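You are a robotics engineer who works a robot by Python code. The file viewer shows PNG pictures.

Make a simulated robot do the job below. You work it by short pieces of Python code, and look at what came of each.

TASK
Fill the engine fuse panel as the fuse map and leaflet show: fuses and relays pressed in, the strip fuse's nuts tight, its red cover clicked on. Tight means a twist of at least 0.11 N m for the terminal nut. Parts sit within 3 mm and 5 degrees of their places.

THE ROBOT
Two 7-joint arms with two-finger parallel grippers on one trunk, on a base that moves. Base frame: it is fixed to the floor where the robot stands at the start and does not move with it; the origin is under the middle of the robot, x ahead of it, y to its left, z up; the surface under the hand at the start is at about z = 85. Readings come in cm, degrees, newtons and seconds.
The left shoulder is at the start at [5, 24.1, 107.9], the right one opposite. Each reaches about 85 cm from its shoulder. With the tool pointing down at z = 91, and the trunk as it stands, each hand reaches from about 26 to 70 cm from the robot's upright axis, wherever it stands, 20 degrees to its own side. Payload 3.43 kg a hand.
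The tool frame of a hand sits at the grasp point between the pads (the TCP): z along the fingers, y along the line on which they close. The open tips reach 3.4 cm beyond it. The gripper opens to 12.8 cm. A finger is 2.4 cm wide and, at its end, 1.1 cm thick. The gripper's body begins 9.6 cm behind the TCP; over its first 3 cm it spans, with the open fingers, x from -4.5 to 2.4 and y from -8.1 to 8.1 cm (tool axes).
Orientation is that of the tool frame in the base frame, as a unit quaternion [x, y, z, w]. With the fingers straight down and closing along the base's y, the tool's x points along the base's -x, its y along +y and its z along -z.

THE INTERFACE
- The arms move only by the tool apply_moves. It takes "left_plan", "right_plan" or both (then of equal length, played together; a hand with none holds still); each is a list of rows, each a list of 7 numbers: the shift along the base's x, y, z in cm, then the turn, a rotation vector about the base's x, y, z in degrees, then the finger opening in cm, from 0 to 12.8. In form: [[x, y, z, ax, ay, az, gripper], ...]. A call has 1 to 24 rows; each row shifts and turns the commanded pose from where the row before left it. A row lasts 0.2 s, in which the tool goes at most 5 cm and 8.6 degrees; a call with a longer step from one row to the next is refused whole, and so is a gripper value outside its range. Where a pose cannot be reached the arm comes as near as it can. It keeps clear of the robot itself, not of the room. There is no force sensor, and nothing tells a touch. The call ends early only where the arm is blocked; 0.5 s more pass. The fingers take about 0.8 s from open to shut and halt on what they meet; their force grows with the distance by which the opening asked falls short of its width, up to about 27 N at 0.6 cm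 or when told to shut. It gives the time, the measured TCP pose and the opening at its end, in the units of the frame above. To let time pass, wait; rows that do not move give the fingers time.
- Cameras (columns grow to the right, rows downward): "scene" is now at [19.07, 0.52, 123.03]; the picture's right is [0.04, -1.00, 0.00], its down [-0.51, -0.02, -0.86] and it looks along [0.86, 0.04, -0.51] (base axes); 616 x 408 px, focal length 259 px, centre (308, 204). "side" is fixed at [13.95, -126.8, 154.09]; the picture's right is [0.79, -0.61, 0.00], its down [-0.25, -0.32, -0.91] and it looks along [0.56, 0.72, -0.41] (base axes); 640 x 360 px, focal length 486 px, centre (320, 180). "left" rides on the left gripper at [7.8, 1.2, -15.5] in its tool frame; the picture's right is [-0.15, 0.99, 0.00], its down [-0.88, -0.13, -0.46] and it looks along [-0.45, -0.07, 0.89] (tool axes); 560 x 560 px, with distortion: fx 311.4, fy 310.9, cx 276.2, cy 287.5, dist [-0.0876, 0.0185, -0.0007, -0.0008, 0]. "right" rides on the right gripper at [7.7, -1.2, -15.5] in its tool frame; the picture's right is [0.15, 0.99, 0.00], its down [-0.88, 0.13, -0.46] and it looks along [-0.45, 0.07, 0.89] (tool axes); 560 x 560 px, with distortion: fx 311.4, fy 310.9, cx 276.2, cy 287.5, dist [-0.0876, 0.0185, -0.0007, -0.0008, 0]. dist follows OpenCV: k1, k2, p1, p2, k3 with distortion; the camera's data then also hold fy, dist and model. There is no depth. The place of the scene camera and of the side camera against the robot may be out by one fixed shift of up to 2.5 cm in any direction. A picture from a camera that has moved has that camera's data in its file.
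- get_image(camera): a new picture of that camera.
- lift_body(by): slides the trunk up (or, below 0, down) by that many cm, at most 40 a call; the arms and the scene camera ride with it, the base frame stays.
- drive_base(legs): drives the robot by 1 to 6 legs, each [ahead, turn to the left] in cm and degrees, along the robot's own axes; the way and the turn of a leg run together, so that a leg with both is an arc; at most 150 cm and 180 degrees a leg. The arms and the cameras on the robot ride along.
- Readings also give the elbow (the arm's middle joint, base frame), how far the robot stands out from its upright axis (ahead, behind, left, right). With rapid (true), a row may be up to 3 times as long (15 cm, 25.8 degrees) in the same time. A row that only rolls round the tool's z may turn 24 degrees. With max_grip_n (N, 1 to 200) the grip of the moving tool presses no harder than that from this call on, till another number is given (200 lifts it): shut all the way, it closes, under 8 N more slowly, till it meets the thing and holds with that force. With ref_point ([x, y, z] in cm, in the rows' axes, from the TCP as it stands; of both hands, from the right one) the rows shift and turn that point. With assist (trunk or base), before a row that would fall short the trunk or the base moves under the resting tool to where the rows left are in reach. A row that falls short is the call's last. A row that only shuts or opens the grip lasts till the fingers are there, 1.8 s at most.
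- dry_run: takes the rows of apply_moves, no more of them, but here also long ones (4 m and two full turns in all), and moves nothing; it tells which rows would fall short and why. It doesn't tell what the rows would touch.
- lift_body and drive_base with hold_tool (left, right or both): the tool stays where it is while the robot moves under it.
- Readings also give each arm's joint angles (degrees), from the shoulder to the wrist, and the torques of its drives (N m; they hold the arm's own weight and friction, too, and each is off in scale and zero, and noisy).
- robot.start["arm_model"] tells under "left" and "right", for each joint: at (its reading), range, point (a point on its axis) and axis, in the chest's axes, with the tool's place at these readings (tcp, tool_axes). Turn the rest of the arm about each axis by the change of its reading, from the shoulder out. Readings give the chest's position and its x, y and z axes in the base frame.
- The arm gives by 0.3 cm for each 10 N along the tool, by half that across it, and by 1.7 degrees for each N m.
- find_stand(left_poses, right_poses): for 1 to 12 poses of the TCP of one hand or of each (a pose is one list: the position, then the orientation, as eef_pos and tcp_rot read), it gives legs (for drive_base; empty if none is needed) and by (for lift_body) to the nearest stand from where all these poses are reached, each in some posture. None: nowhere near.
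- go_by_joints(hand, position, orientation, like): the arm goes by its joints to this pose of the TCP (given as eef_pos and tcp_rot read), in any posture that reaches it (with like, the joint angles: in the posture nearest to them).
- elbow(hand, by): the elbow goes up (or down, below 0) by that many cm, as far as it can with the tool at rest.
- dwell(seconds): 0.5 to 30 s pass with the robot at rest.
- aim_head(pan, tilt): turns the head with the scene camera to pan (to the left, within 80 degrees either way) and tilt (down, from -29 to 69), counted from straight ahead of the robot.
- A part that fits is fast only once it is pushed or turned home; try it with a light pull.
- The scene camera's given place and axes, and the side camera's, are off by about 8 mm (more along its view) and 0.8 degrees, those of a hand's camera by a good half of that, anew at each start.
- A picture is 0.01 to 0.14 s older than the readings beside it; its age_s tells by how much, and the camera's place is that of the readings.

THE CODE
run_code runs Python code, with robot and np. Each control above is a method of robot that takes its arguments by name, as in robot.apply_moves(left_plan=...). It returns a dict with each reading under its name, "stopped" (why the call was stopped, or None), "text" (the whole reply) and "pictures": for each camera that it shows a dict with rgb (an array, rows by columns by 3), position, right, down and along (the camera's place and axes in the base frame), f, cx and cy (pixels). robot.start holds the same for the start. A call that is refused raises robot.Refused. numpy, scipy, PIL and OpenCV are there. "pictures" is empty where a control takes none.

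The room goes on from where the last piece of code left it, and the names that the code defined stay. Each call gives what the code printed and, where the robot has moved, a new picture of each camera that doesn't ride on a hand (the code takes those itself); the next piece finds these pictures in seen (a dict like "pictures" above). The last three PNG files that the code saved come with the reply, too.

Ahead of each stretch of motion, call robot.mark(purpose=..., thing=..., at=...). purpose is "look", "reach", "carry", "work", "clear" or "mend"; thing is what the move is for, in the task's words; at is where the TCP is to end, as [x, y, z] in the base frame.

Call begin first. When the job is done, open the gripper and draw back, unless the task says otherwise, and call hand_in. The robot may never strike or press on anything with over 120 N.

Request:
begin()

```text
The code runs in /workdir/runs/start0.
clock: 0.0
left_eef_pos: [34.35, 14.51, 113.72]
left_tcp_rot: [0.0, 1.0, 0.0, -0.001]
left_width: 12.81
left_joint angles: [124.9, 34.3, -76.6, 98.8, 127.0, -115.2, 76.6]
left_joint torques: [6.52, 0.22, 4.88, -3.99, -0.03, -0.07, -0.09]
left_elbow: [26.58, 40.05, 123.4]
right_eef_pos: [40.29, -17.71, 105.3]
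right_tcp_rot: [0.001, 1.0, 0.0, 0.0]
right_width: 12.78
right_joint angles: [106.3, 39.0, -71.0, 101.6, -70.0, 115.2, -110.7]
right_joint torques: [9.17, 0.18, 4.75, -1.5, -0.05, 0.21, 0.06]
right_elbow: [28.91, -41.97, 115.67]
trunk travel left (down, up): [-25.0, 15.1]
robot x, y, heading: [0.14, 0.09, 0.0]
stands out: [44.8, 28.0, 46.6, 49.0]
chest position: [-0.04, 0.07, 107.85]
chest axes: [[1.0, 0.0, 0.0], [0.0, 1.0, 0.0], [0.0, 0.0, 1.0]]
head pan, tilt: [2.5, 30.5]
at 0 s; pictures: scene, side
```

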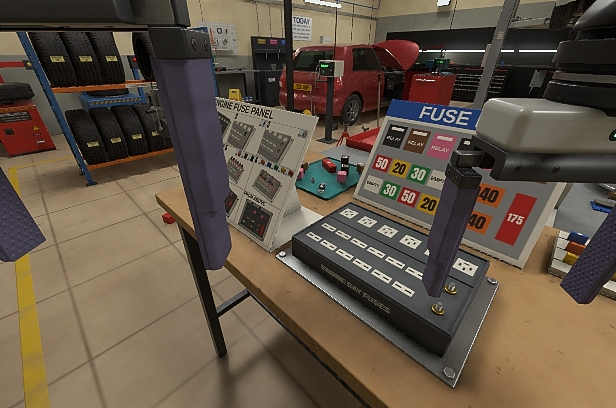

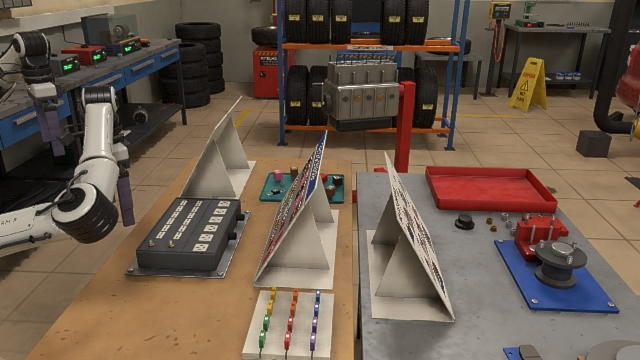

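```python
from PIL import Image
import cv2, json
print({k:(v if k not in ('pictures','text','arm_model') else '...') for k,v in robot.start.items()})
print(robot.start['arm_model'])
def save(p,name,s=2,crop=None):
    im=Image.fromarray(p['rgb'] if isinstance(p,dict) else p)
    if crop: im=im.crop(crop)
    im=im.resize((int(im.width*s),int(im.height*s)),Image.LANCZOS)
    im.save(name)
P={}
for c in ['scene','left','right']:
    r=robot.get_image(camera=c)
    P[c]=r['pictures'][c]
    print(c,{k:v for k,v in P[c].items() if k!='rgb'})
    save(P[c],c+'.png',2)
```

```text
{'stopped': None, 'text': '...', 'clock': 0.0, 'left_eef_pos': [34.35, 14.51, 113.72], 'left_tcp_rot': [0.0, 1.0, 0.0, -0.001], 'left_width': 12.81, 'left_joint angles': [124.9, 34.3, -76.6, 98.8, 127.0, -115.2, 76.6], 'left_joint torques': [6.52, 0.22, 4.88, -3.99, -0.03, -0.07, -0.09], 'left_elbow': [26.58, 40.05, 123.4], 'right_eef_pos': [40.29, -17.71, 105.3], 'right_tcp_rot': [0.001, 1.0, 0.0, 0.0], 'right_width': 12.78, 'right_joint angles': [106.3, 39.0, -71.0, 101.6, -70.0, 115.2, -110.7], 'right_joint torques': [9.17, 0.18, 4.75, -1.5, -0.05, 0.21, 0.06], 'right_elbow': [28.91, -41.97, 115.67], 'trunk travel left (down, up)': [-25.0, 15.1], 'robot x, y, heading': [0.14, 0.09, 0.0], 'stands out': [44.8, 28.0, 46.6, 49.0], 'chest position': [-0.04, 0.07, 107.85], 'chest axes': [[1.0, 0.0, 0.0], [0.0, 1.0, 0.0], [0.0, 0.0, 1.0]], 'head pan, tilt': [2.5, 30.5], 'pictures': '...', 'arm_model': '...'}
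{'left': {'at': [124.92, 34.31, -76.62, 98.8, 126.97, -115.17, 76.6], 'range': [[-66.0, 170.0], [-23.0, 147.0], [-147.0, 147.0], [2.0, 144.0], [-164.0, 164.0], [-115.0, 115.0], [-172.0, 172.0]], 'point': [[5.0, 17.67, 0.0], [5.0, 24.11, 0.0], [11.3, 29.36, 4.4], [26.63, 39.98, 15.66], [30.08, 32.4, 20.84], [34.36, 14.44, 29.51], [34.36, 14.44, 24.01]], 'axis': [[0.0, -1.0, 0.0], [-0.5724, 0.0, 0.82], [-0.6773, -0.5637, -0.4728], [0.6638, -0.1911, -0.7231], [-0.2098, 0.8804, -0.4253], [-0.9728, -0.2318, 0.0001], [0.0, 0.0001, 1.0]], 'slides': [False, False, False, False, False, False, False], 'tcp': [34.36, 14.44, 5.91], 'tool_axes': [[-1.0, -0.0001, 0.0], [-0.0001, 1.0, -0.0001], [0.0, -0.0001, -1.0]]}, 'right': {'at': [106.28, 39.05, -71.01, 101.62, -69.96, 115.16, -110.66], 'range': [[-66.0, 170.0], [-23.0, 147.0], [-147.0, 147.0], [2.0, 144.0], [-164.0, 164.0], [-115.0, 115.0], [-172.0, 172.0]], 'point': [[5.0, -17.68, 0.0], [5.0, -24.12, 0.0], [11.93, -29.97, 2.02], [29.07, -42.17, 7.71], [33.8, -34.99, 12.41], [40.34, -17.73, 21.09], [40.34, -17.72, 15.59]], 'axis': [[0.0, -1.0, 0.0], [0.2803, 0.0, -0.9599], [0.7455, -0.6299, 0.2177], [-0.4618, -0.2527, 0.8502], [0.3205, 0.8462, 0.4256], [-0.9352, 0.3541, 0.0004], [-0.0002, 0.0006, -1.0]], 'slides': [False, False, False, False, False, False, False], 'tcp': [40.34, -17.71, -2.51], 'tool_axes': [[-1.0, 0.0013, 0.0002], [0.0013, 1.0, 0.0006], [-0.0002, 0.0006, -1.0]]}}
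scene {'position': array([ 19.07,   0.52, 123.03]), 'right': array([ 0.0433, -0.9991,  0.    ]), 'down': array([-0.507 , -0.022 , -0.8617]), 'along': array([ 0.8609,  0.0373, -0.5075]), 'f': 258.8, 'cx': 308.0, 'cy': 204.0, 'age_s': 0.031}
left {'position': array([ 26.57,  15.68, 129.33]), 'right': array([ 0.1458,  0.9893, -0.0015]), 'down': array([ 0.8813, -0.1292,  0.4546]), 'along': array([ 0.4495, -0.0676, -0.8907]), 'f': 311.4, 'cx': 276.2, 'cy': 287.5, 'fy': 310.9, 'dist': array([-0.0876,  0.0185, -0.0007, -0.0008,  0.    ]), 'model': 'radial', 'age_s': 0.043}
right {'position': array([ 32.57, -18.62, 120.89]), 'right': array([-1.438e-01,  9.896e-01,  1.000e-04]), 'down': array([0.881 , 0.128 , 0.4555]), 'along': array([ 0.4508,  0.0656, -0.8902]), 'f': 311.4, 'cx': 276.2, 'cy': 287.5, 'fy': 310.9, 'dist': array([-0.0876,  0.0185, -0.0007, -0.0008,  0.    ]), 'model': 'radial', 'age_s': 0.021}
at 0 s; pictures: scene.png, left.png, right.png
```

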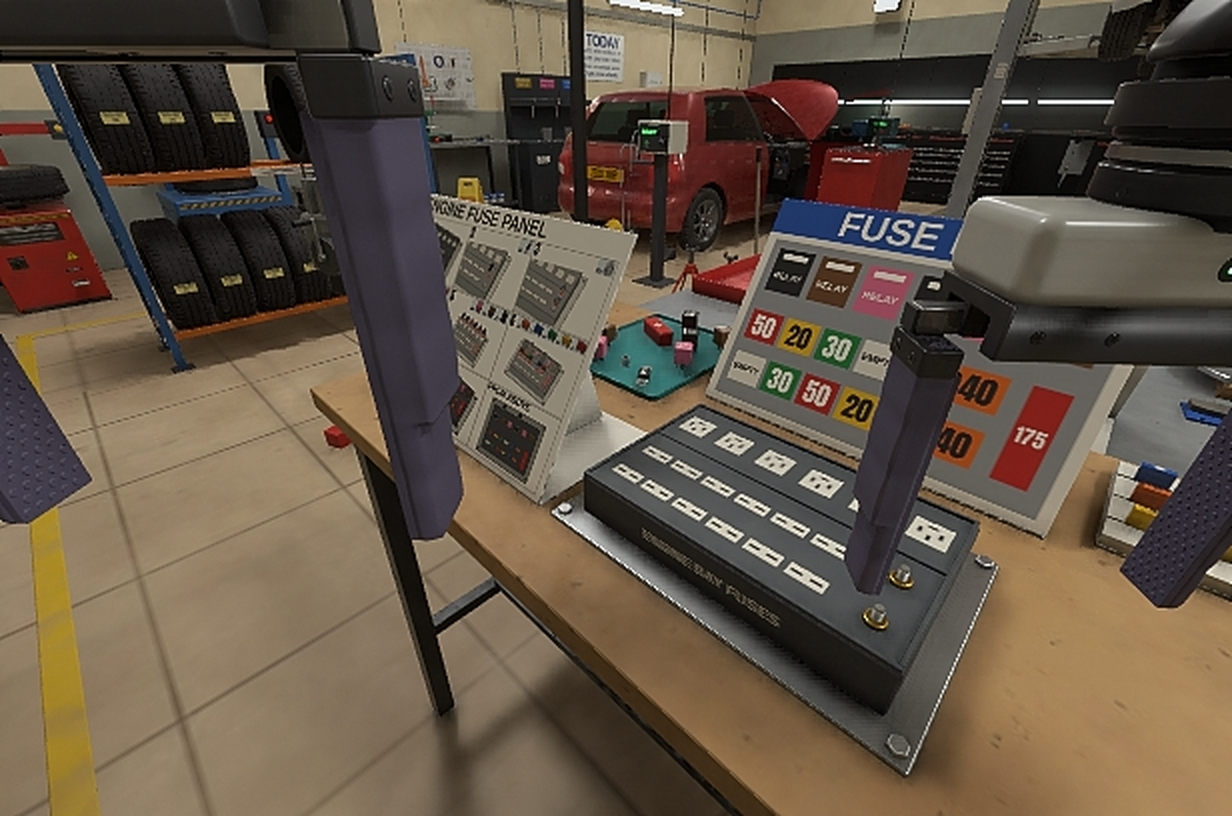

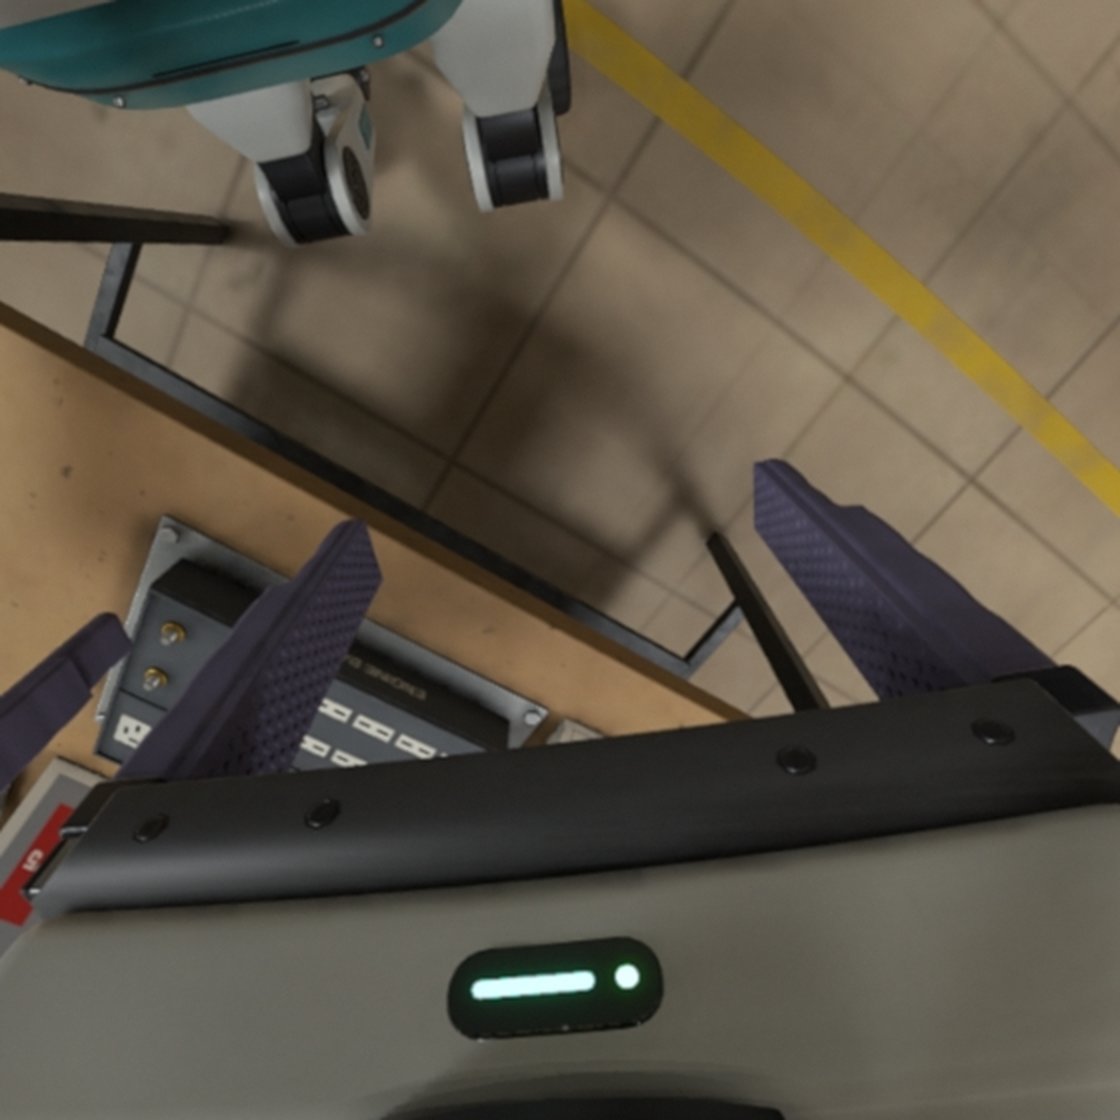

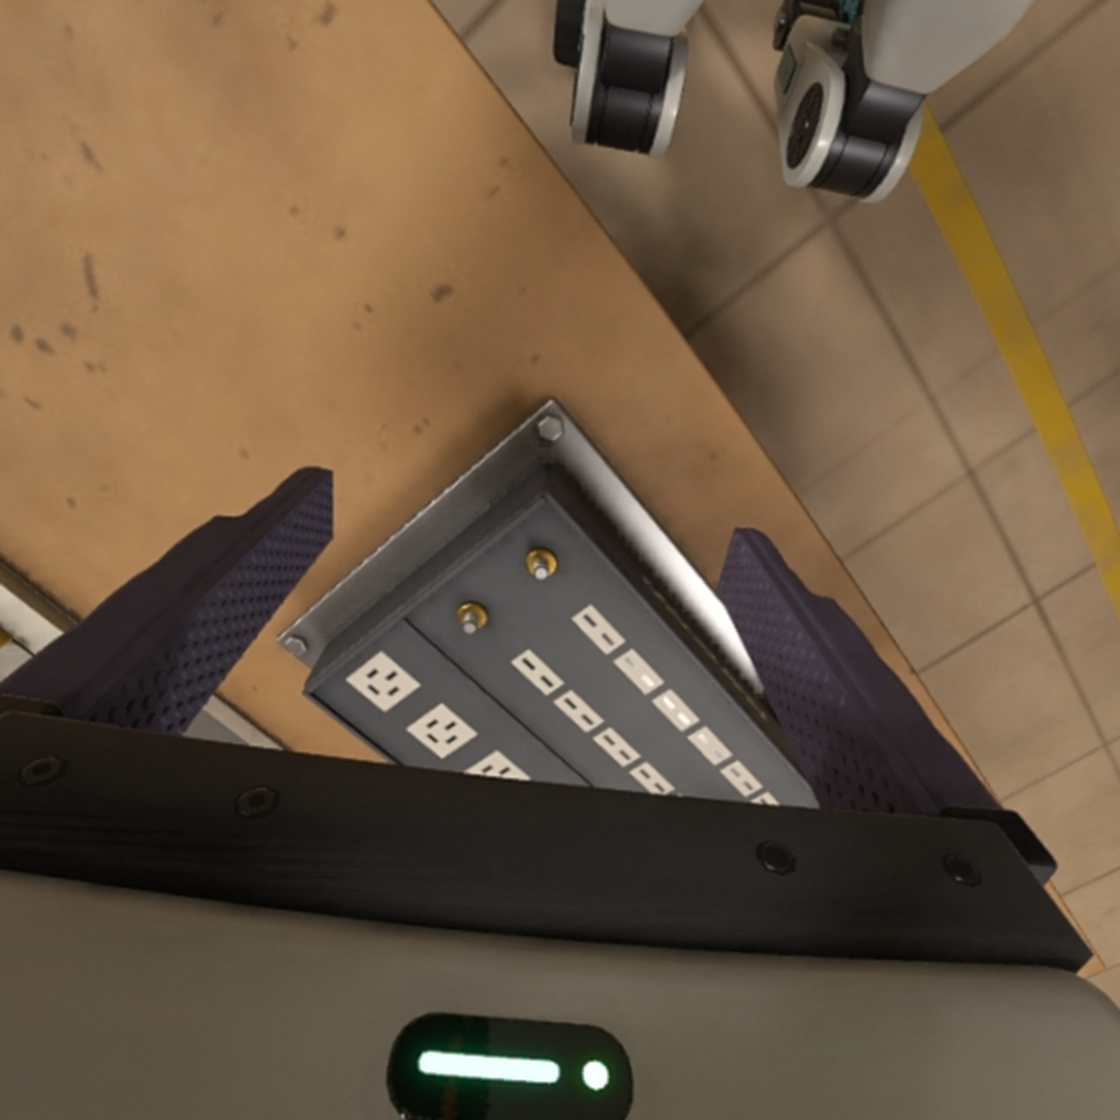

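```python
r=robot.get_image(camera='side'); P['side']=r['pictures']['side']
print({k:v for k,v in P['side'].items() if k!='rgb'})
save(P['side'],'a.png',4,(110,80,460,360))
save(P['scene'],'b.png',6,(200,85,400,260))
save(P['scene'],'c.png',5,(340,85,616,320))
```

```text
{'position': array([  13.95, -126.8 ,  154.09]), 'right': array([ 0.7918, -0.6108,  0.    ]), 'down': array([-0.2489, -0.3227, -0.9132]), 'along': array([ 0.5577,  0.7231, -0.4076]), 'f': 485.6, 'cx': 320.0, 'cy': 180.0, 'age_s': 0.029}
at 0 s; pictures: a.png, b.png, c.png
```

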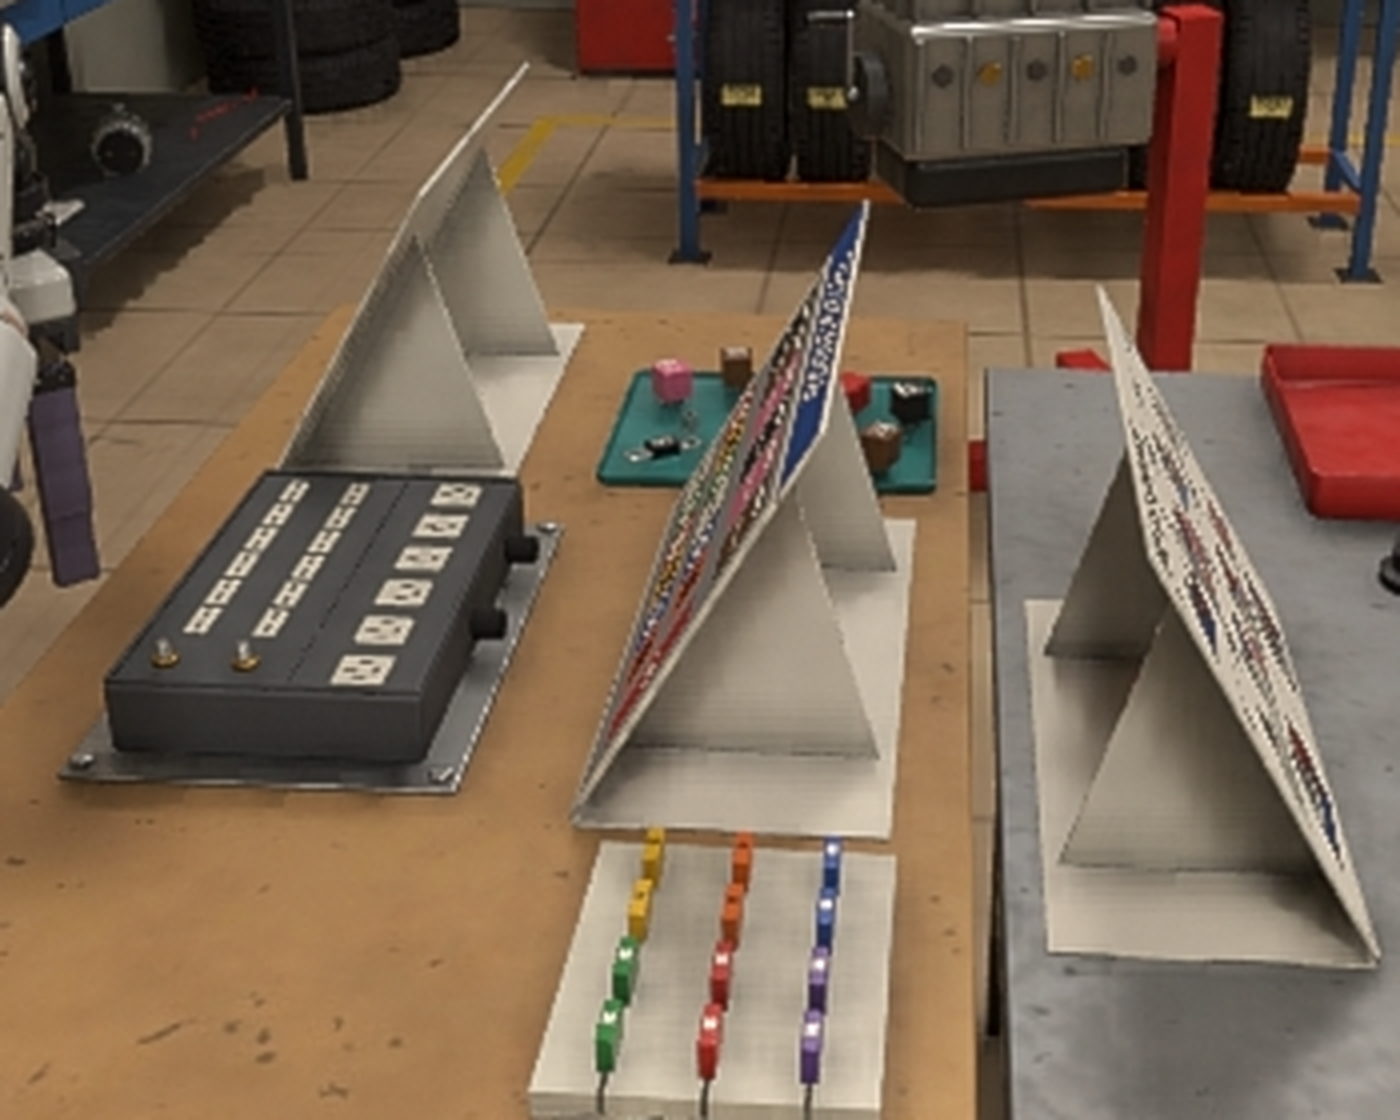

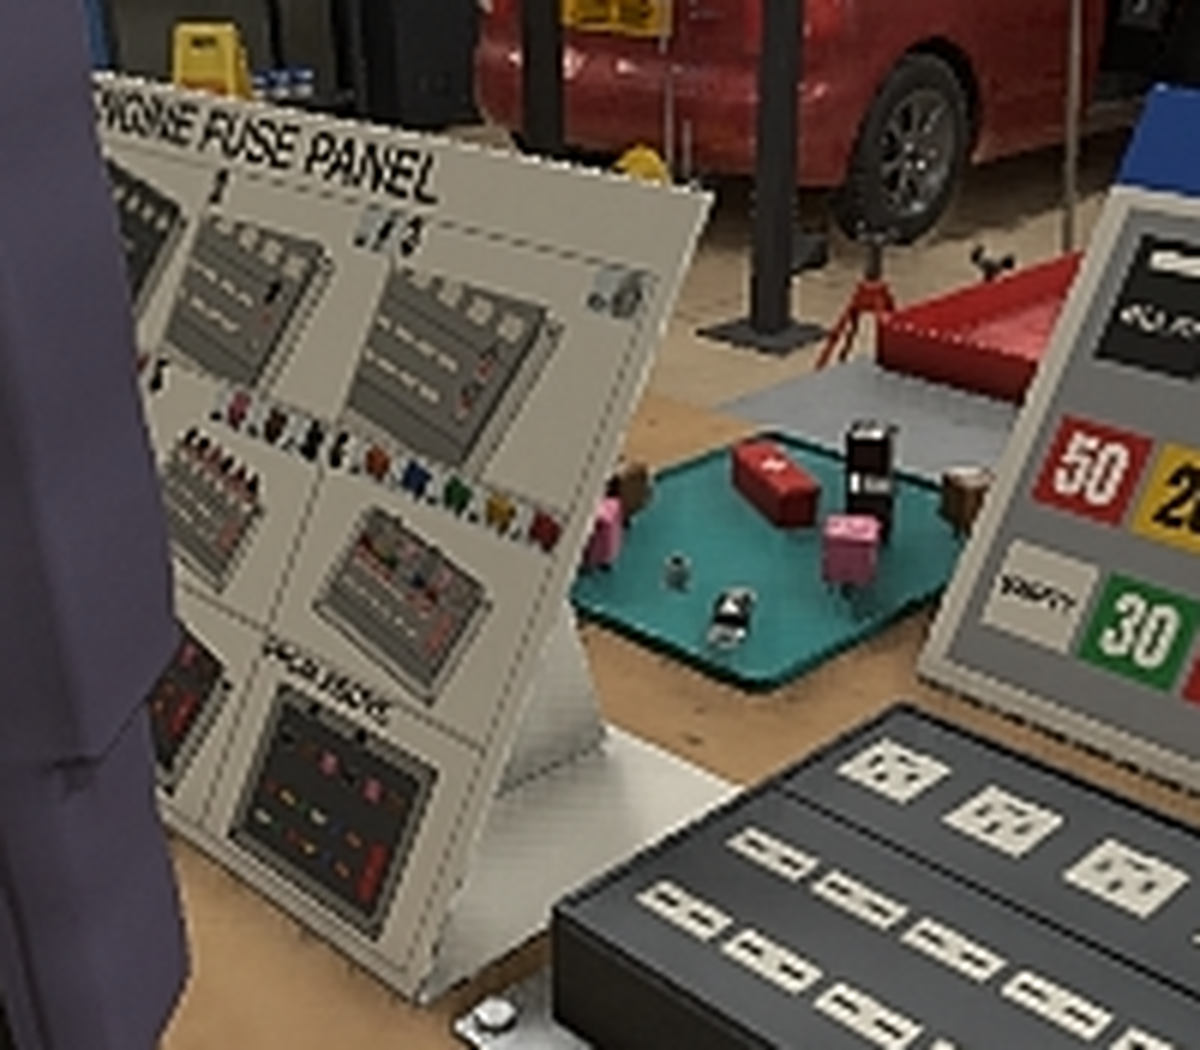

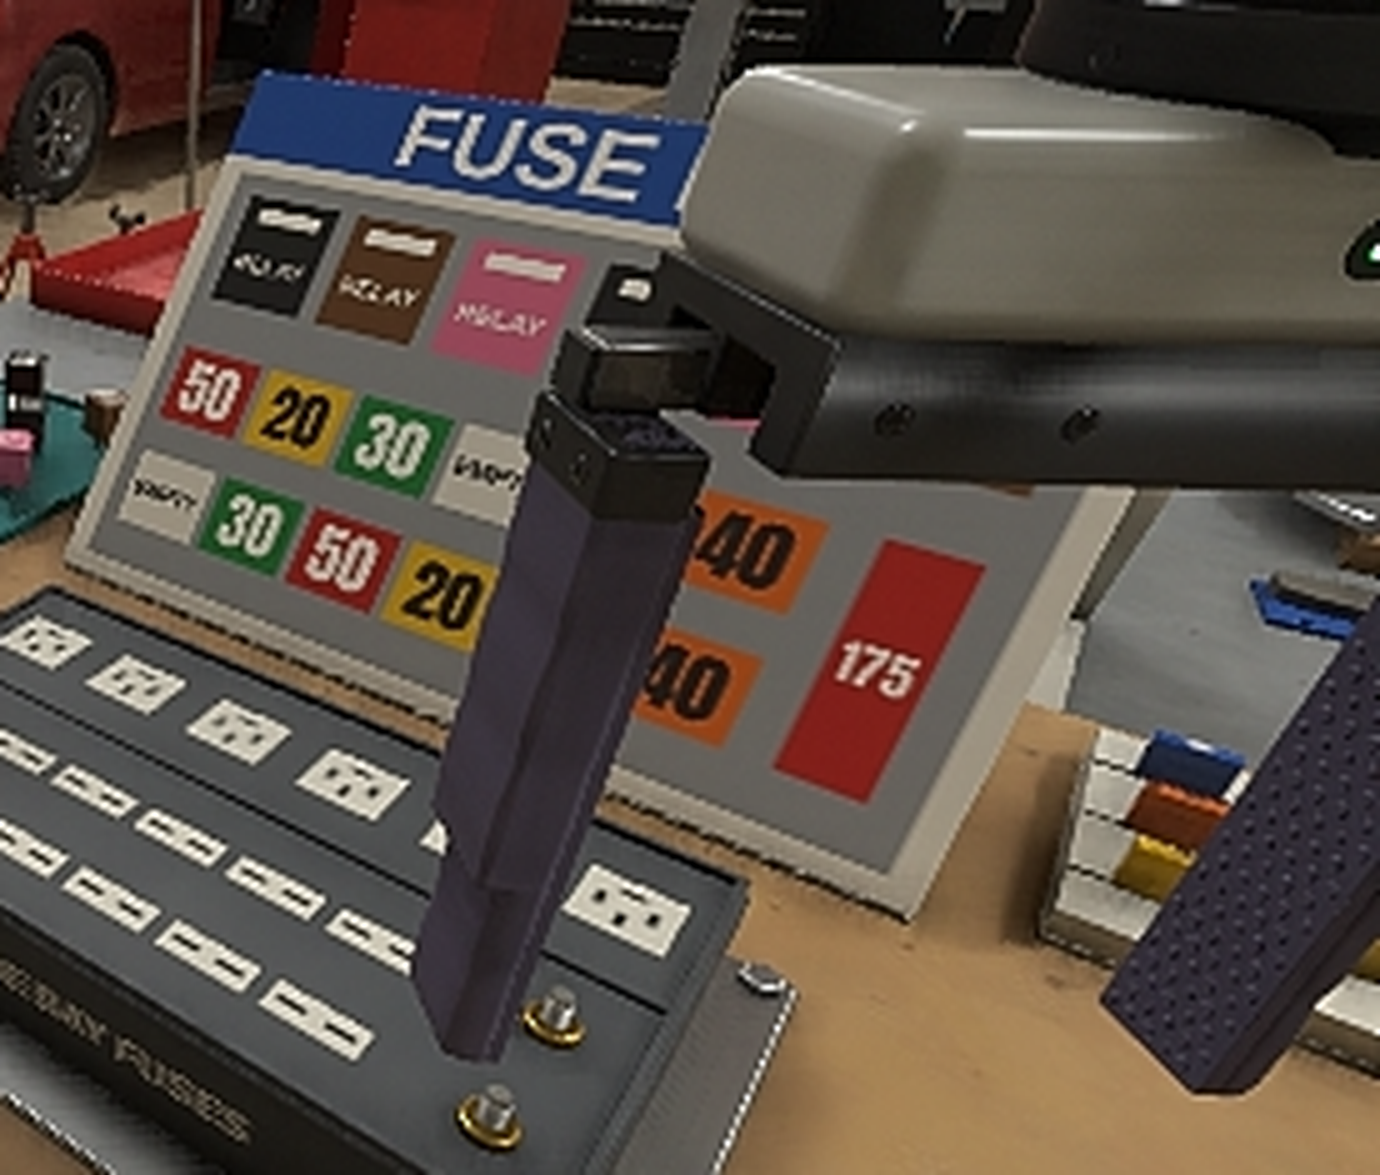

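```python
np.set_printoptions(precision=2,suppress=True,linewidth=150)
from scipy.spatial.transform import Rotation as Rot
def Kof(p):
    K=np.array([[p['f'],0,p['cx']],[0,p.get('fy',p['f']),p['cy']],[0,0,1.]])
    return K,np.array(p.get('dist',np.zeros(5)),float)
def Rof(p): return np.array([p['right'],p['down'],p['along']],float).T
def ray(p,uv):
    K,d=Kof(p)
    n=cv2.undistortPointsIter(np.array([[uv]],float),K,d,None,None,(3,50,1e-9))[0,0]
    v=Rof(p)@np.array([n[0],n[1],1]); return np.array(p['position'],float),v/np.linalg.norm(v)
def onz(p,uv,z):
    o,v=ray(p,uv); return o+v*(z-o[2])/v[2]
def proj(p,X):
    K,d=Kof(p); X=np.atleast_2d(np.array(X,float))
    c=(X-p['position'])@Rof(p)
    return cv2.projectPoints(c,np.zeros(3),np.zeros(3),K,d)[0][:,0]
def tri(obs):
    A=np.zeros((3,3));b=np.zeros(3)
    for p,uv in obs:
        o,v=ray(p,uv);M=np.eye(3)-np.outer(v,v);A+=M;b+=M@o
    X=np.linalg.solve(A,b)
    return X,[float(np.round(np.linalg.norm(proj(p,X)[0]-uv),1)) for p,uv in obs]
S,D,R_,L_=P['scene'],P['side'],P['right'],P['left']
sd=lambda x,y:(110+x/4,80+y/4)
print('plate near right',tri([(S,(453.5,387)),(R_,(277,199.5)),(D,sd(60,778)),(L_,(82,258))]))
print('plate far right',tri([(S,(499.5,281)),(R_,(138.5,319)),(D,sd(457,792))]))
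print('plate near left',tri([(S,(276,256)),(L_,(274,355))]))
print('box near right',tri([(S,(450,336)),(R_,(273,246)),(D,sd(106,682))]))
print('box far right',tri([(S,(489.5,261)),(R_,(152,345)),(D,sd(420,690))]))
print('box far left',tri([(S,(350,202.5)),(D,sd(520,478))]))
print('box near left',tri([(S,(292,236)),(D,sd(268,472))]))
for n,uv in dict(edge1=(155,196),edge2=(385,408),leafR=(270,251),mapL=(353,197),mapR=(522,268),rack=(547,272),tray1=(325,200),tray2=(296,186),tray3=(329,158)).items(): print(n,onz(S,uv,85))
for n,uv in dict(tFL=(345,305),tBL=(968,322),tB=(975,1100),leafFR=(280,470),leafBR=(515,470),leafBL=(585,325),mapFR=(572,825),mapBR=(890,838),mapBL=(915,520),tr1=(598,485),tr2=(935,492),tr3=(937,378),tr4=(637,372),rack1=(600,845),rack2=(895,858),rack3=(530,1090),rack4=(880,1105)).items(): print(n,onz(D,sd(*uv),85))
print('leaf top R',tri([(S,(318.5,117)),(D,sd(412,205))]))
print('map top L',tri([(S,(393,99.5)),(D,sd(867,202))]))
```

```text
plate near right (array([ 38.46, -17.86,  83.98]), [10.5, 12.0, 6.7, 7.4])
plate far right (array([ 56.57, -34.51,  84.8 ]), [3.7, 12.3, 5.5])
plate near left (array([64.2 ,  9.74, 82.53]), [1.0, 1.2])
box near right (array([ 41.8 , -17.7 ,  89.54]), [5.5, 16.7, 5.1])
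box far right (array([ 56.34, -30.7 ,  90.17]), [3.8, 13.4, 4.8])
box far left (array([75.52, -7.77, 89.59]), [3.0, 2.5])
box near left (array([61.25,  5.53, 89.33]), [4.4, 3.0])
edge1 [86.37 50.24 85.  ]
edge2 [34.26 -8.37 85.  ]
leafR [62.74 10.83 85.  ]
mapL [ 88.36 -10.15  85.  ]
mapR [ 59.78 -41.4   85.  ]
rack [ 58.85 -45.66  85.  ]
tray1 [86.14 -1.63 85.  ]
tray2 [95.05  7.76 85.  ]
tray3 [121.52  -3.76  85.  ]
tFL [84.02 43.49 85.  ]
tBL [129.41   2.8   85.  ]
tB [ 63.   -73.87  85.  ]
leafFR [64.21 12.41 85.  ]
leafBR [79.23  0.82 85.  ]
leafBL [99.93 24.57 85.  ]
mapFR [ 58.76 -43.    85.  ]
mapBR [ 72.73 -55.34  85.  ]
mapBL [ 99.25 -25.61  85.  ]
tr1 [83.13 -5.61 85.  ]
tr2 [103.54 -22.91  85.  ]
tr3 [118.31  -5.71  85.  ]
tr4 [97.77 11.86 85.  ]
rack1 [ 59.07 -45.63  85.  ]
rack2 [ 71.78 -56.96  85.  ]
rack3 [ 46.32 -60.17  85.  ]
rack4 [ 59.17 -71.33  85.  ]
leaf top R (array([ 72.41,   0.39, 110.4 ]), [7.3, 4.8])
map top L (array([ 98.45, -20.49, 110.36]), [3.5, 3.3])
at 0 s; pictures: none, as the robot has not moved
```

```python
import time
th=np.radians(-41.6); Ah=np.array([np.cos(th),np.sin(th),0]); Lh=np.array([-np.sin(th),np.cos(th),0])
al=lambda X:np.array([X@Ah,X@Lh,X[2]])
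h=lambda x,y:(x/2,y/2)
print('left wheel',tri([(L_,h(520,207)),(R_,h(830,196))]))
print('right wheel',tri([(L_,h(325,240)),(R_,h(620,152))]))
for uv in [h(225,235),h(712,537)]: print('foot',al(onz(L_,uv,0)))
print('foot S',al(onz(S,(222,356),0)))
for uv in [h(0,300),h(400,520),h(745,720)]: print('edge L',al(onz(L_,uv,85)))
for uv in [h(432,0),h(690,335),h(1030,840)]: print('edge R',al(onz(R_,uv,85)))
for z in (15,20,25):
  for uv in [h(130,245),h(95,340),h(690,672),h(745,605)]: print('bar',z,al(onz(L_,uv,z)))
save(P['side'],'a.png',4,(0,20,200,320))
save(P['left'],'b.png',4,(0,0,320,140))
```

```text
left wheel (array([19.59, 12.52, 38.5 ]), [1.8, 2.1])
right wheel (array([ 19.52, -12.92,  40.43]), [2.2, 2.6])
foot [ 38.24 -26.02   0.  ]
foot [36.75 90.4   0.  ]
foot S [35.   89.62  0.  ]
edge L [31.51 -2.11 85.  ]
edge L [30.87 29.3  85.  ]
edge L [31.26 64.78 85.  ]
edge R [33.57 -4.61 85.  ]
edge R [33.24 15.29 85.  ]
edge R [32.93 70.2  85.  ]
bar 15 [ 44.98 -33.42  15.  ]
bar 15 [ 63.78 -34.27  15.  ]
bar 15 [ 61.93 100.63  15.  ]
bar 15 [41.87 99.47 15.  ]
bar 20 [ 43.42 -30.67  20.  ]
bar 20 [ 61.4  -31.49  20.  ]
bar 20 [59.64 97.51 20.  ]
bar 20 [40.45 96.41 20.  ]
bar 25 [ 41.87 -27.92  25.  ]
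bar 25 [ 59.03 -28.71  25.  ]
bar 25 [57.34 94.39 25.  ]
bar 25 [39.03 93.34 25.  ]
at 0 s; pictures: a.png, b.png
```

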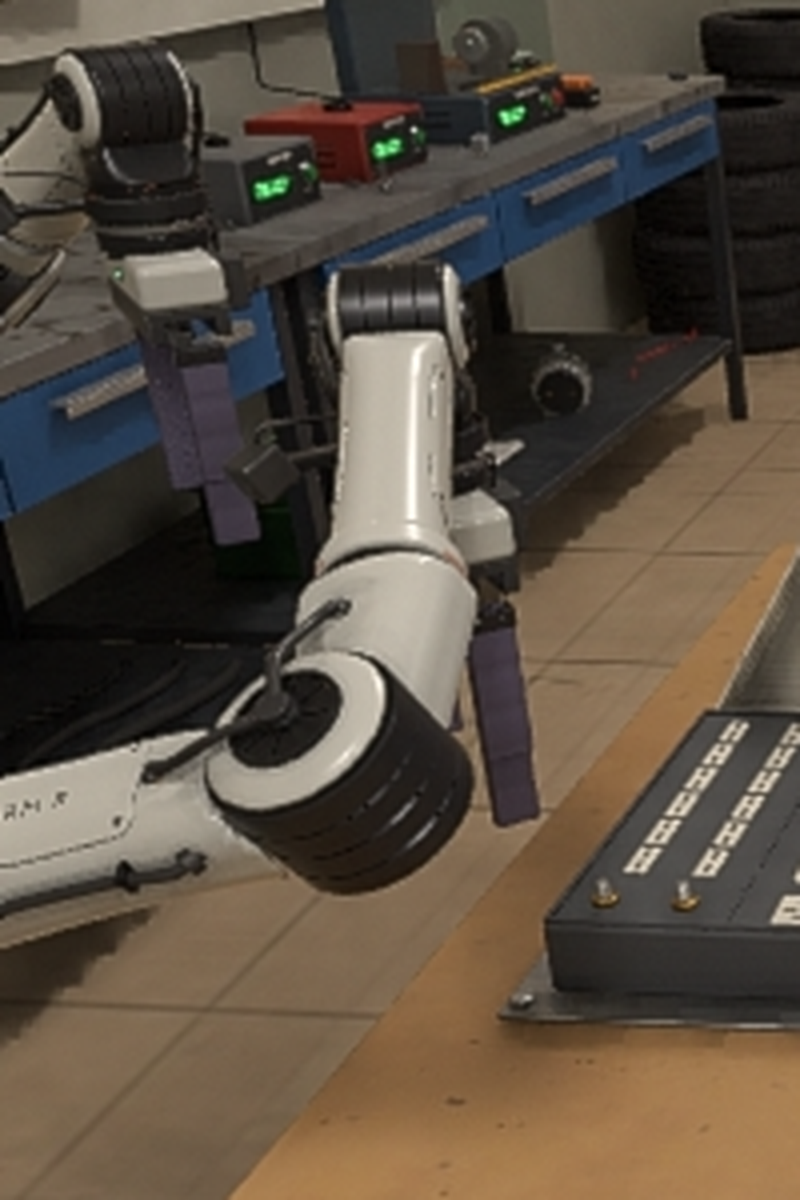

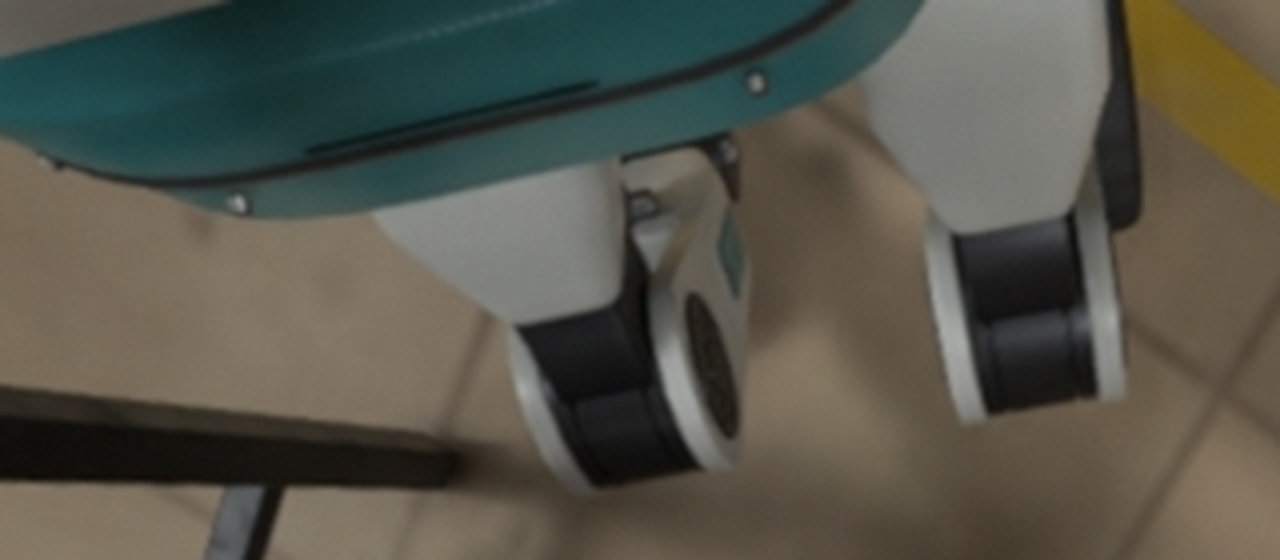

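```python
for z in (110,100,90,80): print(z,onz(L_,(75,53),z),onz(L_,(150,42),z),onz(L_,(20,40),z),onz(R_,(425,10),z))
def W(a,l,z): return a*Ah+l*Lh+np.array([0,0,z])
def Rdown(yaw,pitch=0):
    # yaw: base-frame heading; fingers down, camera towards the robot for yaw=heading; pitch>0: fingers point ahead
    return Rot.from_euler('z',yaw,degrees=True)*Rot.from_euler('y',-pitch,degrees=True)*Rot.from_quat([0,1,0,0])
def pose(a,l,z,yaw=0,pitch=0): return list(map(float,W(a,l,z)))+list(map(float,Rdown(yaw-41.6,pitch).as_quat()))
def fs(**k):
    r=robot.find_stand(**k); print(r['text'][:400])
fs(left_poses=[pose(88,70,90)])
fs(left_poses=[pose(88,55,90)])
fs(left_poses=[pose(88,70,90),pose(46,17,93)])
fs(left_poses=[pose(75,60,90),pose(46,17,93)])
fs(right_poses=[pose(84,-12,92),pose(46,42,93)])
fs(left_poses=[pose(88,70,90),pose(46,17,93)],right_poses=[pose(84,-12,92),pose(46,42,93)])
```

```text
110 [ 20.91   5.68 110.  ] [ 21.19   9.82 110.  ] [ 19.79   2.95 110.  ] [ 28.67 -14.89 110.  ]
100 [ 17.98   0.5  100.  ] [ 18.4    6.79 100.  ] [ 16.28  -3.64 100.  ] [ 25.1  -11.47 100.  ]
90 [15.04 -4.67 90.  ] [15.62  3.76 90.  ] [ 12.77 -10.23  90.  ] [21.52 -8.04 90.  ]
80 [12.11 -9.84 80.  ] [12.83  0.73 80.  ] [  9.26 -16.82  80.  ] [17.94 -4.62 80.  ]
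legs: [[0.0, 39.8], [58.58, 0.0], [0.0, -129.8]]
by: 10.0
legs: None
by: None
legs: [[0.0, 39.8], [58.58, 0.0], [0.0, -129.8]]
by: 10.0
legs: [[0.0, 26.6], [33.54, 0.0], [0.0, -86.6]]
by: 0.0
legs: [[0.0, -45.0], [10.61, 0.0], [0.0, 75.0]]
by: 0.0
legs: None
by: None
at 0 s; pictures: scene, side
```

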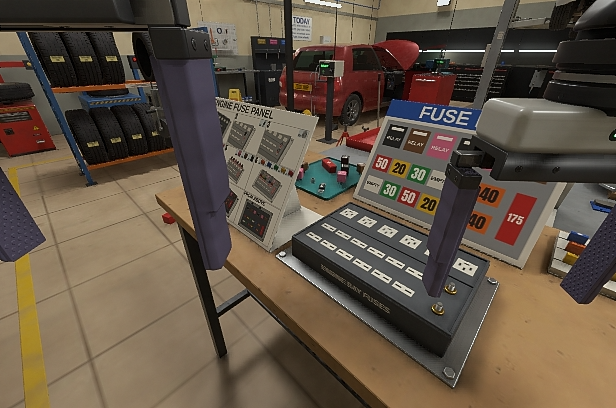

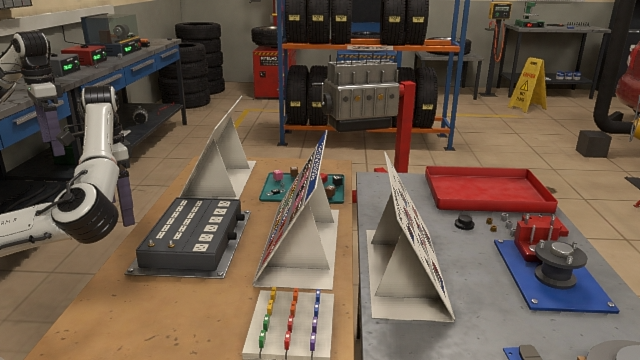

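```python
r=robot.dry_run(left_plan=[[10,10,5,0,0,20,5]])
print(r['text']); print([k for k in r])
AM=robot.start['arm_model']
def fk(hand,q,full=False):
    m=AM[hand]; R=np.eye(3); t=np.zeros(3); pts=[];axs=[]
    for i in range(7):
        p=np.array(m['point'][i]);a=np.array(m['axis'][i]);a=a/np.linalg.norm(a)
        pts.append(R@p+t);axs.append(R@a)
        Ri=Rot.from_rotvec(a*np.radians(q[i]-m['at'][i])).as_matrix()
        t=R@(p-Ri@p)+t;R=R@Ri
    P_=R@np.array(m['tcp'])+t; Rt=R@np.array(m['tool_axes']).T
    return (P_,Rt,np.array(pts),np.array(axs)) if full else (P_,Rt)
for hnd in ('left','right'):
    print(fk(hnd,[0]*7,True))
```

```text
every row is in reach
['stopped', 'text', 'every row is in reach', 'pictures']
(array([  4.99,  24.12, -84.6 ]), array([[-1., -0.,  0.],
       [-0.,  1.,  0.],
       [-0.,  0., -1.]]), array([[  5.  ,  17.67,   0.  ],
       [  5.  ,  24.11,   0.  ],
       [  5.  ,  24.12,  -9.31],
       [  7.  ,  24.11, -31.  ],
       [  4.99,  24.12, -40.6 ],
       [  4.99,  24.12, -61.  ],
       [  4.99,  24.12, -66.5 ]]), array([[ 0., -1.,  0.],
       [ 1.,  0., -0.],
       [ 0., -0.,  1.],
       [-0., -1., -0.],
       [-0., -0.,  1.],
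       [ 0., -1., -0.],
       [-0., -0.,  1.]]))
(array([  5.  , -24.11, -84.58]), array([[-1., -0.,  0.],
       [-0.,  1.,  0.],
       [-0.,  0., -1.]]), array([[  5.  , -17.68,   0.  ],
       [  5.  , -24.12,   0.  ],
       [  5.  , -24.12,  -9.29],
       [  7.  , -24.12, -30.99],
       [  5.  , -24.12, -40.59],
       [  5.  , -24.11, -60.98],
       [  5.  , -24.11, -66.48]]), array([[ 0., -1.,  0.],
       [-1.,  0.,  0.],
       [-0.,  0., -1.],
       [ 0., -1., -0.],
       [ 0.,  0., -1.],
       [-0., -1., -0.],
       [ 0.,  0., -1.]]))
at 0 s; pictures: scene, side
```

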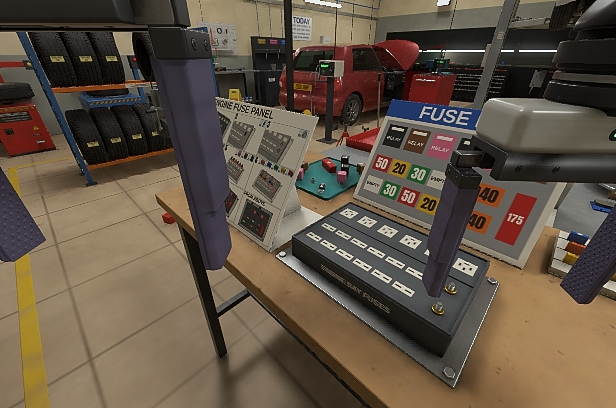

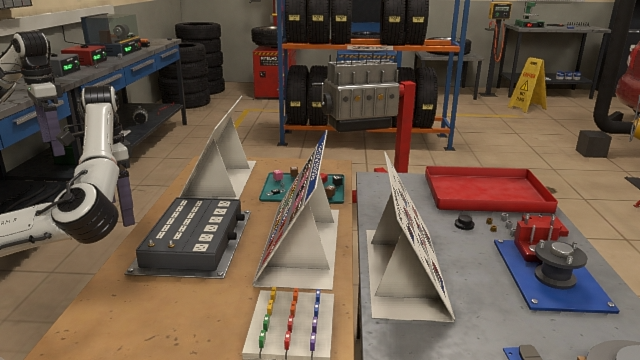

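```python
sb=lambda x,y:(200+x/6,85+y/6)
parts={}
for n,s,d,z in [('pink1',(600,530),(672,380),87.5),('brown1',(630,490),(737,365),87.5),('cover',(775,480),None,87),('black1',(868,445),(910,400),87.5),('black2',(870,500),None,87.5),('pink2',(850,545),None,87.5),('brown2',(965,500),(880,445),87.5),('nut1',(677,572),(690,415),86),('nut2',(850,605),None,86),('strip',(730,618),(662,447),86)]:
    print(n,al(onz(S,sb(*s),z)), al(onz(D,sd(*d),z)) if d else '', al(tri([(S,sb(*s)),(D,sd(*d))])[0]) if d else '')
for n,uv in dict(a=(278,472),b=(412,205),c=(528,63)).items(): print(n,al(onz(D,sd(*uv),110.4 if n!='a' else 85)))
print(al(onz(S,(318.5,117),110.4)),al(onz(S,(393,99.5),110.4)), al(onz(D,sd(867,202),110.4)),al(onz(D,sd(822,440),110.4)))
```

```text
pink1 [70.07 71.2  87.5 ] [69.6  66.49 87.5 ] [69.22 70.05 87.04]
brown1 [75.44 74.13 87.5 ] [74.79 70.16 87.5 ] [74.57 73.03 87.18]
cover [83.64 69.71 87.  ]  
black1 [91.35 68.48 87.5 ] [90.19 63.68 87.5 ] [90.23 67.34 87.01]
black2 [84.17 62.9  87.5 ]  
pink2 [78.26 59.81 87.5 ]  
brown2 [88.06 58.88 87.5 ] [88.12 54.69 87.5 ] [88.1  58.61 86.62]
nut1 [71.39 66.46 86.  ] [71.65 62.65 86.  ] [71.3  66.15 85.26]
nut2 [74.81 57.02 86.  ]  
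strip [69.21 60.61 86.  ] [70.25 56.24 86.  ] [69.71 60.78 84.78]
a [39.74 51.54 85.  ]
b [ 55.11  43.97 110.4 ]
c [ 54.61  84.61 110.4 ]
[ 58.55  53.   110.4 ] [ 92.65  53.11 110.4 ] [ 87.39  46.88 110.4 ] [ 87.27   6.86 110.4 ]
at 0 s; pictures: none, as the robot has not moved
```

```python
def fs2(tag,**k):
    t0=time.time(); r=robot.find_stand(**k); legs=r['legs']
    if legs is None: print(tag,None); return
    x,y,hd=robot.start['robot x, y, heading']
    for d,t in legs:
        x+=d*np.cos(np.radians(hd));y+=d*np.sin(np.radians(hd));hd+=t
    print(tag,al(np.array([x,y,0]))[:2],round(hd+41.6,1),r['by'])
for a,l in [(82,60),(84,63),(86,58),(88,59),(90,67),(91,63),(92,67),(93,72),(86,66)]:
    for yaw in (0,-90):
        fs2(f'L {a} {l} {yaw}',left_poses=[pose(a,l,90.5,yaw),pose(46,17,93,-45)])
for a,l in [(86,-12),(88,-10),(90,-10),(92,-5)]:
    fs2(f'R {a} {l}',right_poses=[pose(a,l,92,90),pose(46,42,94,90)])
```

```text
L 82 60 0 [ 8.14 47.49] -48.4 0.0
L 82 60 -90 [ 8.14 47.49] -48.4 0.0
L 84 63 0 [ 8.14 47.49] -48.4 0.0
L 84 63 -90 [ 8.14 47.49] -48.4 0.0
L 86 58 0 [ 8.14 47.49] -48.4 0.0
L 86 58 -90 [ 8.14 47.49] -48.4 0.0
L 88 59 0 None
L 88 59 -90 None
L 90 67 0 None
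L 90 67 -90 None
L 91 63 0 None
L 91 63 -90 None
L 92 67 0 None
L 92 67 -90 None
L 93 72 0 None
L 93 72 -90 None
L 86 66 0 [ 8.14 47.49] -48.4 0.0
L 86 66 -90 [ 8.14 47.49] -48.4 0.0
R 86 -12 [10.64 -0.47] 71.6 0.0
R 88 -10 [10.64 -0.47] 71.6 0.0
R 90 -10 [10.64 -0.47] 71.6 0.0
R 92 -5 [10.64 -0.47] 71.6 0.0
at 0 s; pictures: scene, side
```

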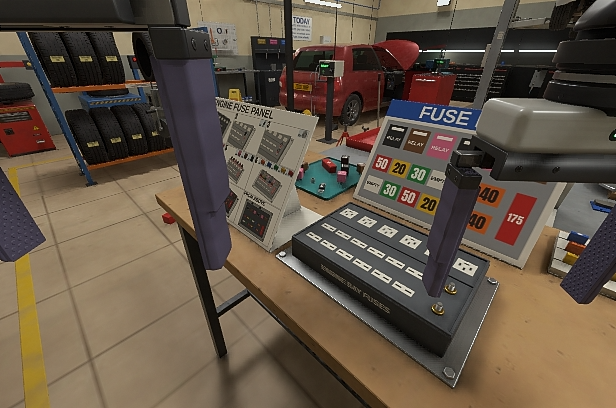

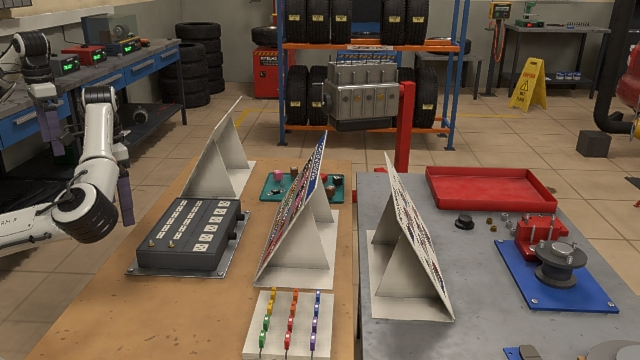

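```python
LOG=[]   # all pictures with robot state
state={}
def upd(r):
    global state
    state={k:v for k,v in r.items() if k not in('pictures','text')}
    return r
def shot(cam,tag=''):
    r=robot.get_image(camera=cam); p=dict(r['pictures'][cam]); p['cam']=cam; p['tag']=tag
    p['st']={k:v for k,v in r.items() if k not in('pictures','text')}
    if 'left_eef_pos' not in p['st']: p['st']=dict(state)
    p['id']=len(LOG); LOG.append(p); return p
upd(robot.start)
for c in ('scene','left','right','side'): shot(c,'start')
print(LOG[1]['st'])
goal=W(10.3,54.5,0); x,y,hd=robot.start['robot x, y, heading']
dx,dy=goal[0]-x,goal[1]-y; ang=np.degrees(np.arctan2(dy,dx)); dist=np.hypot(dx,dy); print(ang,dist)
robot.mark(purpose='reach',thing='strip fuse',at=list(map(float,W(69.7,60.8,89))))
r=upd(robot.lift_body(by=15)); print(r['text'])
for c in ('scene','left','right'): shot(c,'lifted')
r=upd(robot.drive_base(legs=[[0,float(ang)],[float(dist),0],[0,float(-41.6+12-ang)]])); print(r['text'])
for c in ('scene','left','right'): save(shot(c,'facing'),c+'.png',2)
```

```text
{'stopped': None, 'clock': 0.0, 'left_eef_pos': [34.35, 14.51, 113.72], 'left_tcp_rot': [0.0, 1.0, 0.0, -0.001], 'left_width': 12.81, 'left_joint angles': [124.9, 34.3, -76.6, 98.8, 127.0, -115.2, 76.6], 'left_joint torques': [6.52, 0.22, 4.88, -3.99, -0.03, -0.07, -0.09], 'left_elbow': [26.58, 40.05, 123.4], 'right_eef_pos': [40.29, -17.71, 105.3], 'right_tcp_rot': [0.001, 1.0, 0.0, 0.0], 'right_width': 12.78, 'right_joint angles': [106.3, 39.0, -71.0, 101.6, -70.0, 115.2, -110.7], 'right_joint torques': [9.17, 0.18, 4.75, -1.5, -0.05, 0.21, 0.06], 'right_elbow': [28.91, -41.97, 115.67], 'trunk travel left (down, up)': [-25.0, 15.1], 'robot x, y, heading': [0.14, 0.09, 0.0], 'stands out': [44.8, 28.0, 46.6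, 49.0], 'chest position': [-0.04, 0.07, 107.85], 'chest axes': [[1.0, 0.0, 0.0], [0.0, 1.0, 0.0], [0.0, 0.0, 1.0]], 'head pan, tilt': [2.5, 30.5], 'arm_model': {'left': {'at': [124.92, 34.31, -76.62, 98.8, 126.97, -115.17, 76.6], 'range': [[-66.0, 170.0], [-23.0, 147.0], [-147.0, 147.0], [2.0, 144.0], [-164.0, 164.0], [-115.0, 115.0], [-172.0, 172.0]], 'point': [[5.0, 17.67, 0.0], [5.0, 24.11, 0.0], [11.3, 29.36, 4.4], [26.63, 39.98, 15.66], [30.08, 32.4, 20.84], [34.36, 14.44, 29.51], [34.36, 14.44, 24.01]], 'axis': [[0.0, -1.0, 0.0], [-0.5724, 0.0, 0.82], [-0.6773, -0.5637, -0.4728], [0.6638, -0.1911, -0.7231], [-0.2098, 0.8804, -0.4253], [-0.9728, -0.2318, 0.0001], [0.0, 0.0001, 1.0]], 'slides': [False, False, False, False, False, False, False], 'tcp': [34.36, 14.44, 5.91], 'tool_axes': [[-1.0, -0.0001, 0.0], [-0.0001, 1.0, -0.0001], [0.0, -0.0001, -1.0]]}, 'right': {'at': [106.28, 39.05, -71.01, 101.62, -69.96, 115.16, -110.66], 'range': [[-66.0, 170.0], [-23.0, 147.0], [-147.0, 147.0], [2.0, 144.0], [-164.0, 164.0], [-115.0, 115.0], [-172.0, 172.0]], 'point': [[5.0, -17.68, 0.0], [5.0, -24.12, 0.0], [11.93, -29.97, 2.02], [29.07, -42.17, 7.71], [33.8, -34.99, 12.41], [40.34, -17.73, 21.09], [40.34, -17.72, 15.59]], 'axis': [[0.0, -1.0, 0.0], [0.2803, 0.0, -0.9599], [0.7455, -0.6299, 0.2177], [-0.4618, -0.2527, 0.8502], [0.3205, 0.8462, 0.4256], [-0.9352, 0.3541, 0.0004], [-0.0002, 0.0006, -1.0]], 'slides': [False, False, False, False, False, False, False], 'tcp': [40.34, -17.71, -2.51], 'tool_axes': [[-1.0, 0.0013, 0.0002], [0.0013, 1.0, 0.0006], [-0.0002, 0.0006, -1.0]]}}}
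37.7127673589073 55.298956194781795
clock: 2.4
left_eef_pos: [34.34, 14.45, 128.73]
left_tcp_rot: [0.0, 1.0, 0.0, -0.001]
left_width: 12.81
left_joint angles: [124.8, 34.3, -76.5, 98.8, 126.9, -115.2, 76.7]
left_joint torques: [6.97, 0.12, 4.63, -3.98, 0.07, -0.18, -0.12]
left_elbow: [26.7, 40.0, 138.03]
right_eef_pos: [40.42, -17.69, 120.28]
right_tcp_rot: [0.001, 1.0, 0.0, 0.0]
right_width: 12.78
right_joint angles: [106.1, 39.0, -70.7, 101.6, -70.1, 115.3, -110.6]
right_joint torques: [9.63, -0.29, 4.79, -1.79, 0.03, 0.32, 0.03]
right_elbow: [29.12, -42.28, 130.29]
trunk travel left (down, up): [-40.0, 0.1]
robot x, y, heading: [0.14, 0.09, 0.0]
stands out: [44.9, 28.0, 46.6, 49.0]
chest position: [0.06, 0.1, 122.73]
chest axes: [[1.0, 0.0, -0.0001], [0.0, 1.0, 0.0], [0.0001, 0.0, 1.0]]
head pan, tilt: [2.5, 30.5]
clock: 10.4
left_eef_pos: [81.51, 30.59, 128.71]
left_tcp_rot: [0.246, 0.969, 0.001, 0.001]
left_width: 12.81
left_joint angles: [124.8, 34.2, -76.4, 98.7, 126.9, -115.4, 76.7]
left_joint torques: [6.36, 0.7, 4.86, -3.72, -0.02, -0.03, -0.11]
left_elbow: [87.04, 56.86, 138.48]
right_eef_pos: [71.39, -0.47, 120.41]
right_tcp_rot: [0.248, 0.969, 0.0, -0.001]
right_width: 12.78
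right_joint angles: [106.1, 39.0, -70.6, 101.7, -70.0, 115.4, -110.6]
right_joint torques: [9.55, -0.33, 4.39, -1.77, -0.02, 0.32, 0.06]
right_elbow: [49.9, -16.64, 130.33]
trunk travel left (down, up): [-39.9, 0.2]
robot x, y, heading: [44.27, 34.7, -28.7]
stands out: [44.8, 28.0, 46.6, 49.0]
chest position: [44.41, 34.39, 122.73]
chest axes: [[0.8785, -0.4777, 0.0], [0.4777, 0.8785, -0.0003], [0.0001, 0.0002, 1.0]]
head pan, tilt: [2.5, 30.5]
at 10 s; pictures: scene, side, scene.png, left.png, right.png
```

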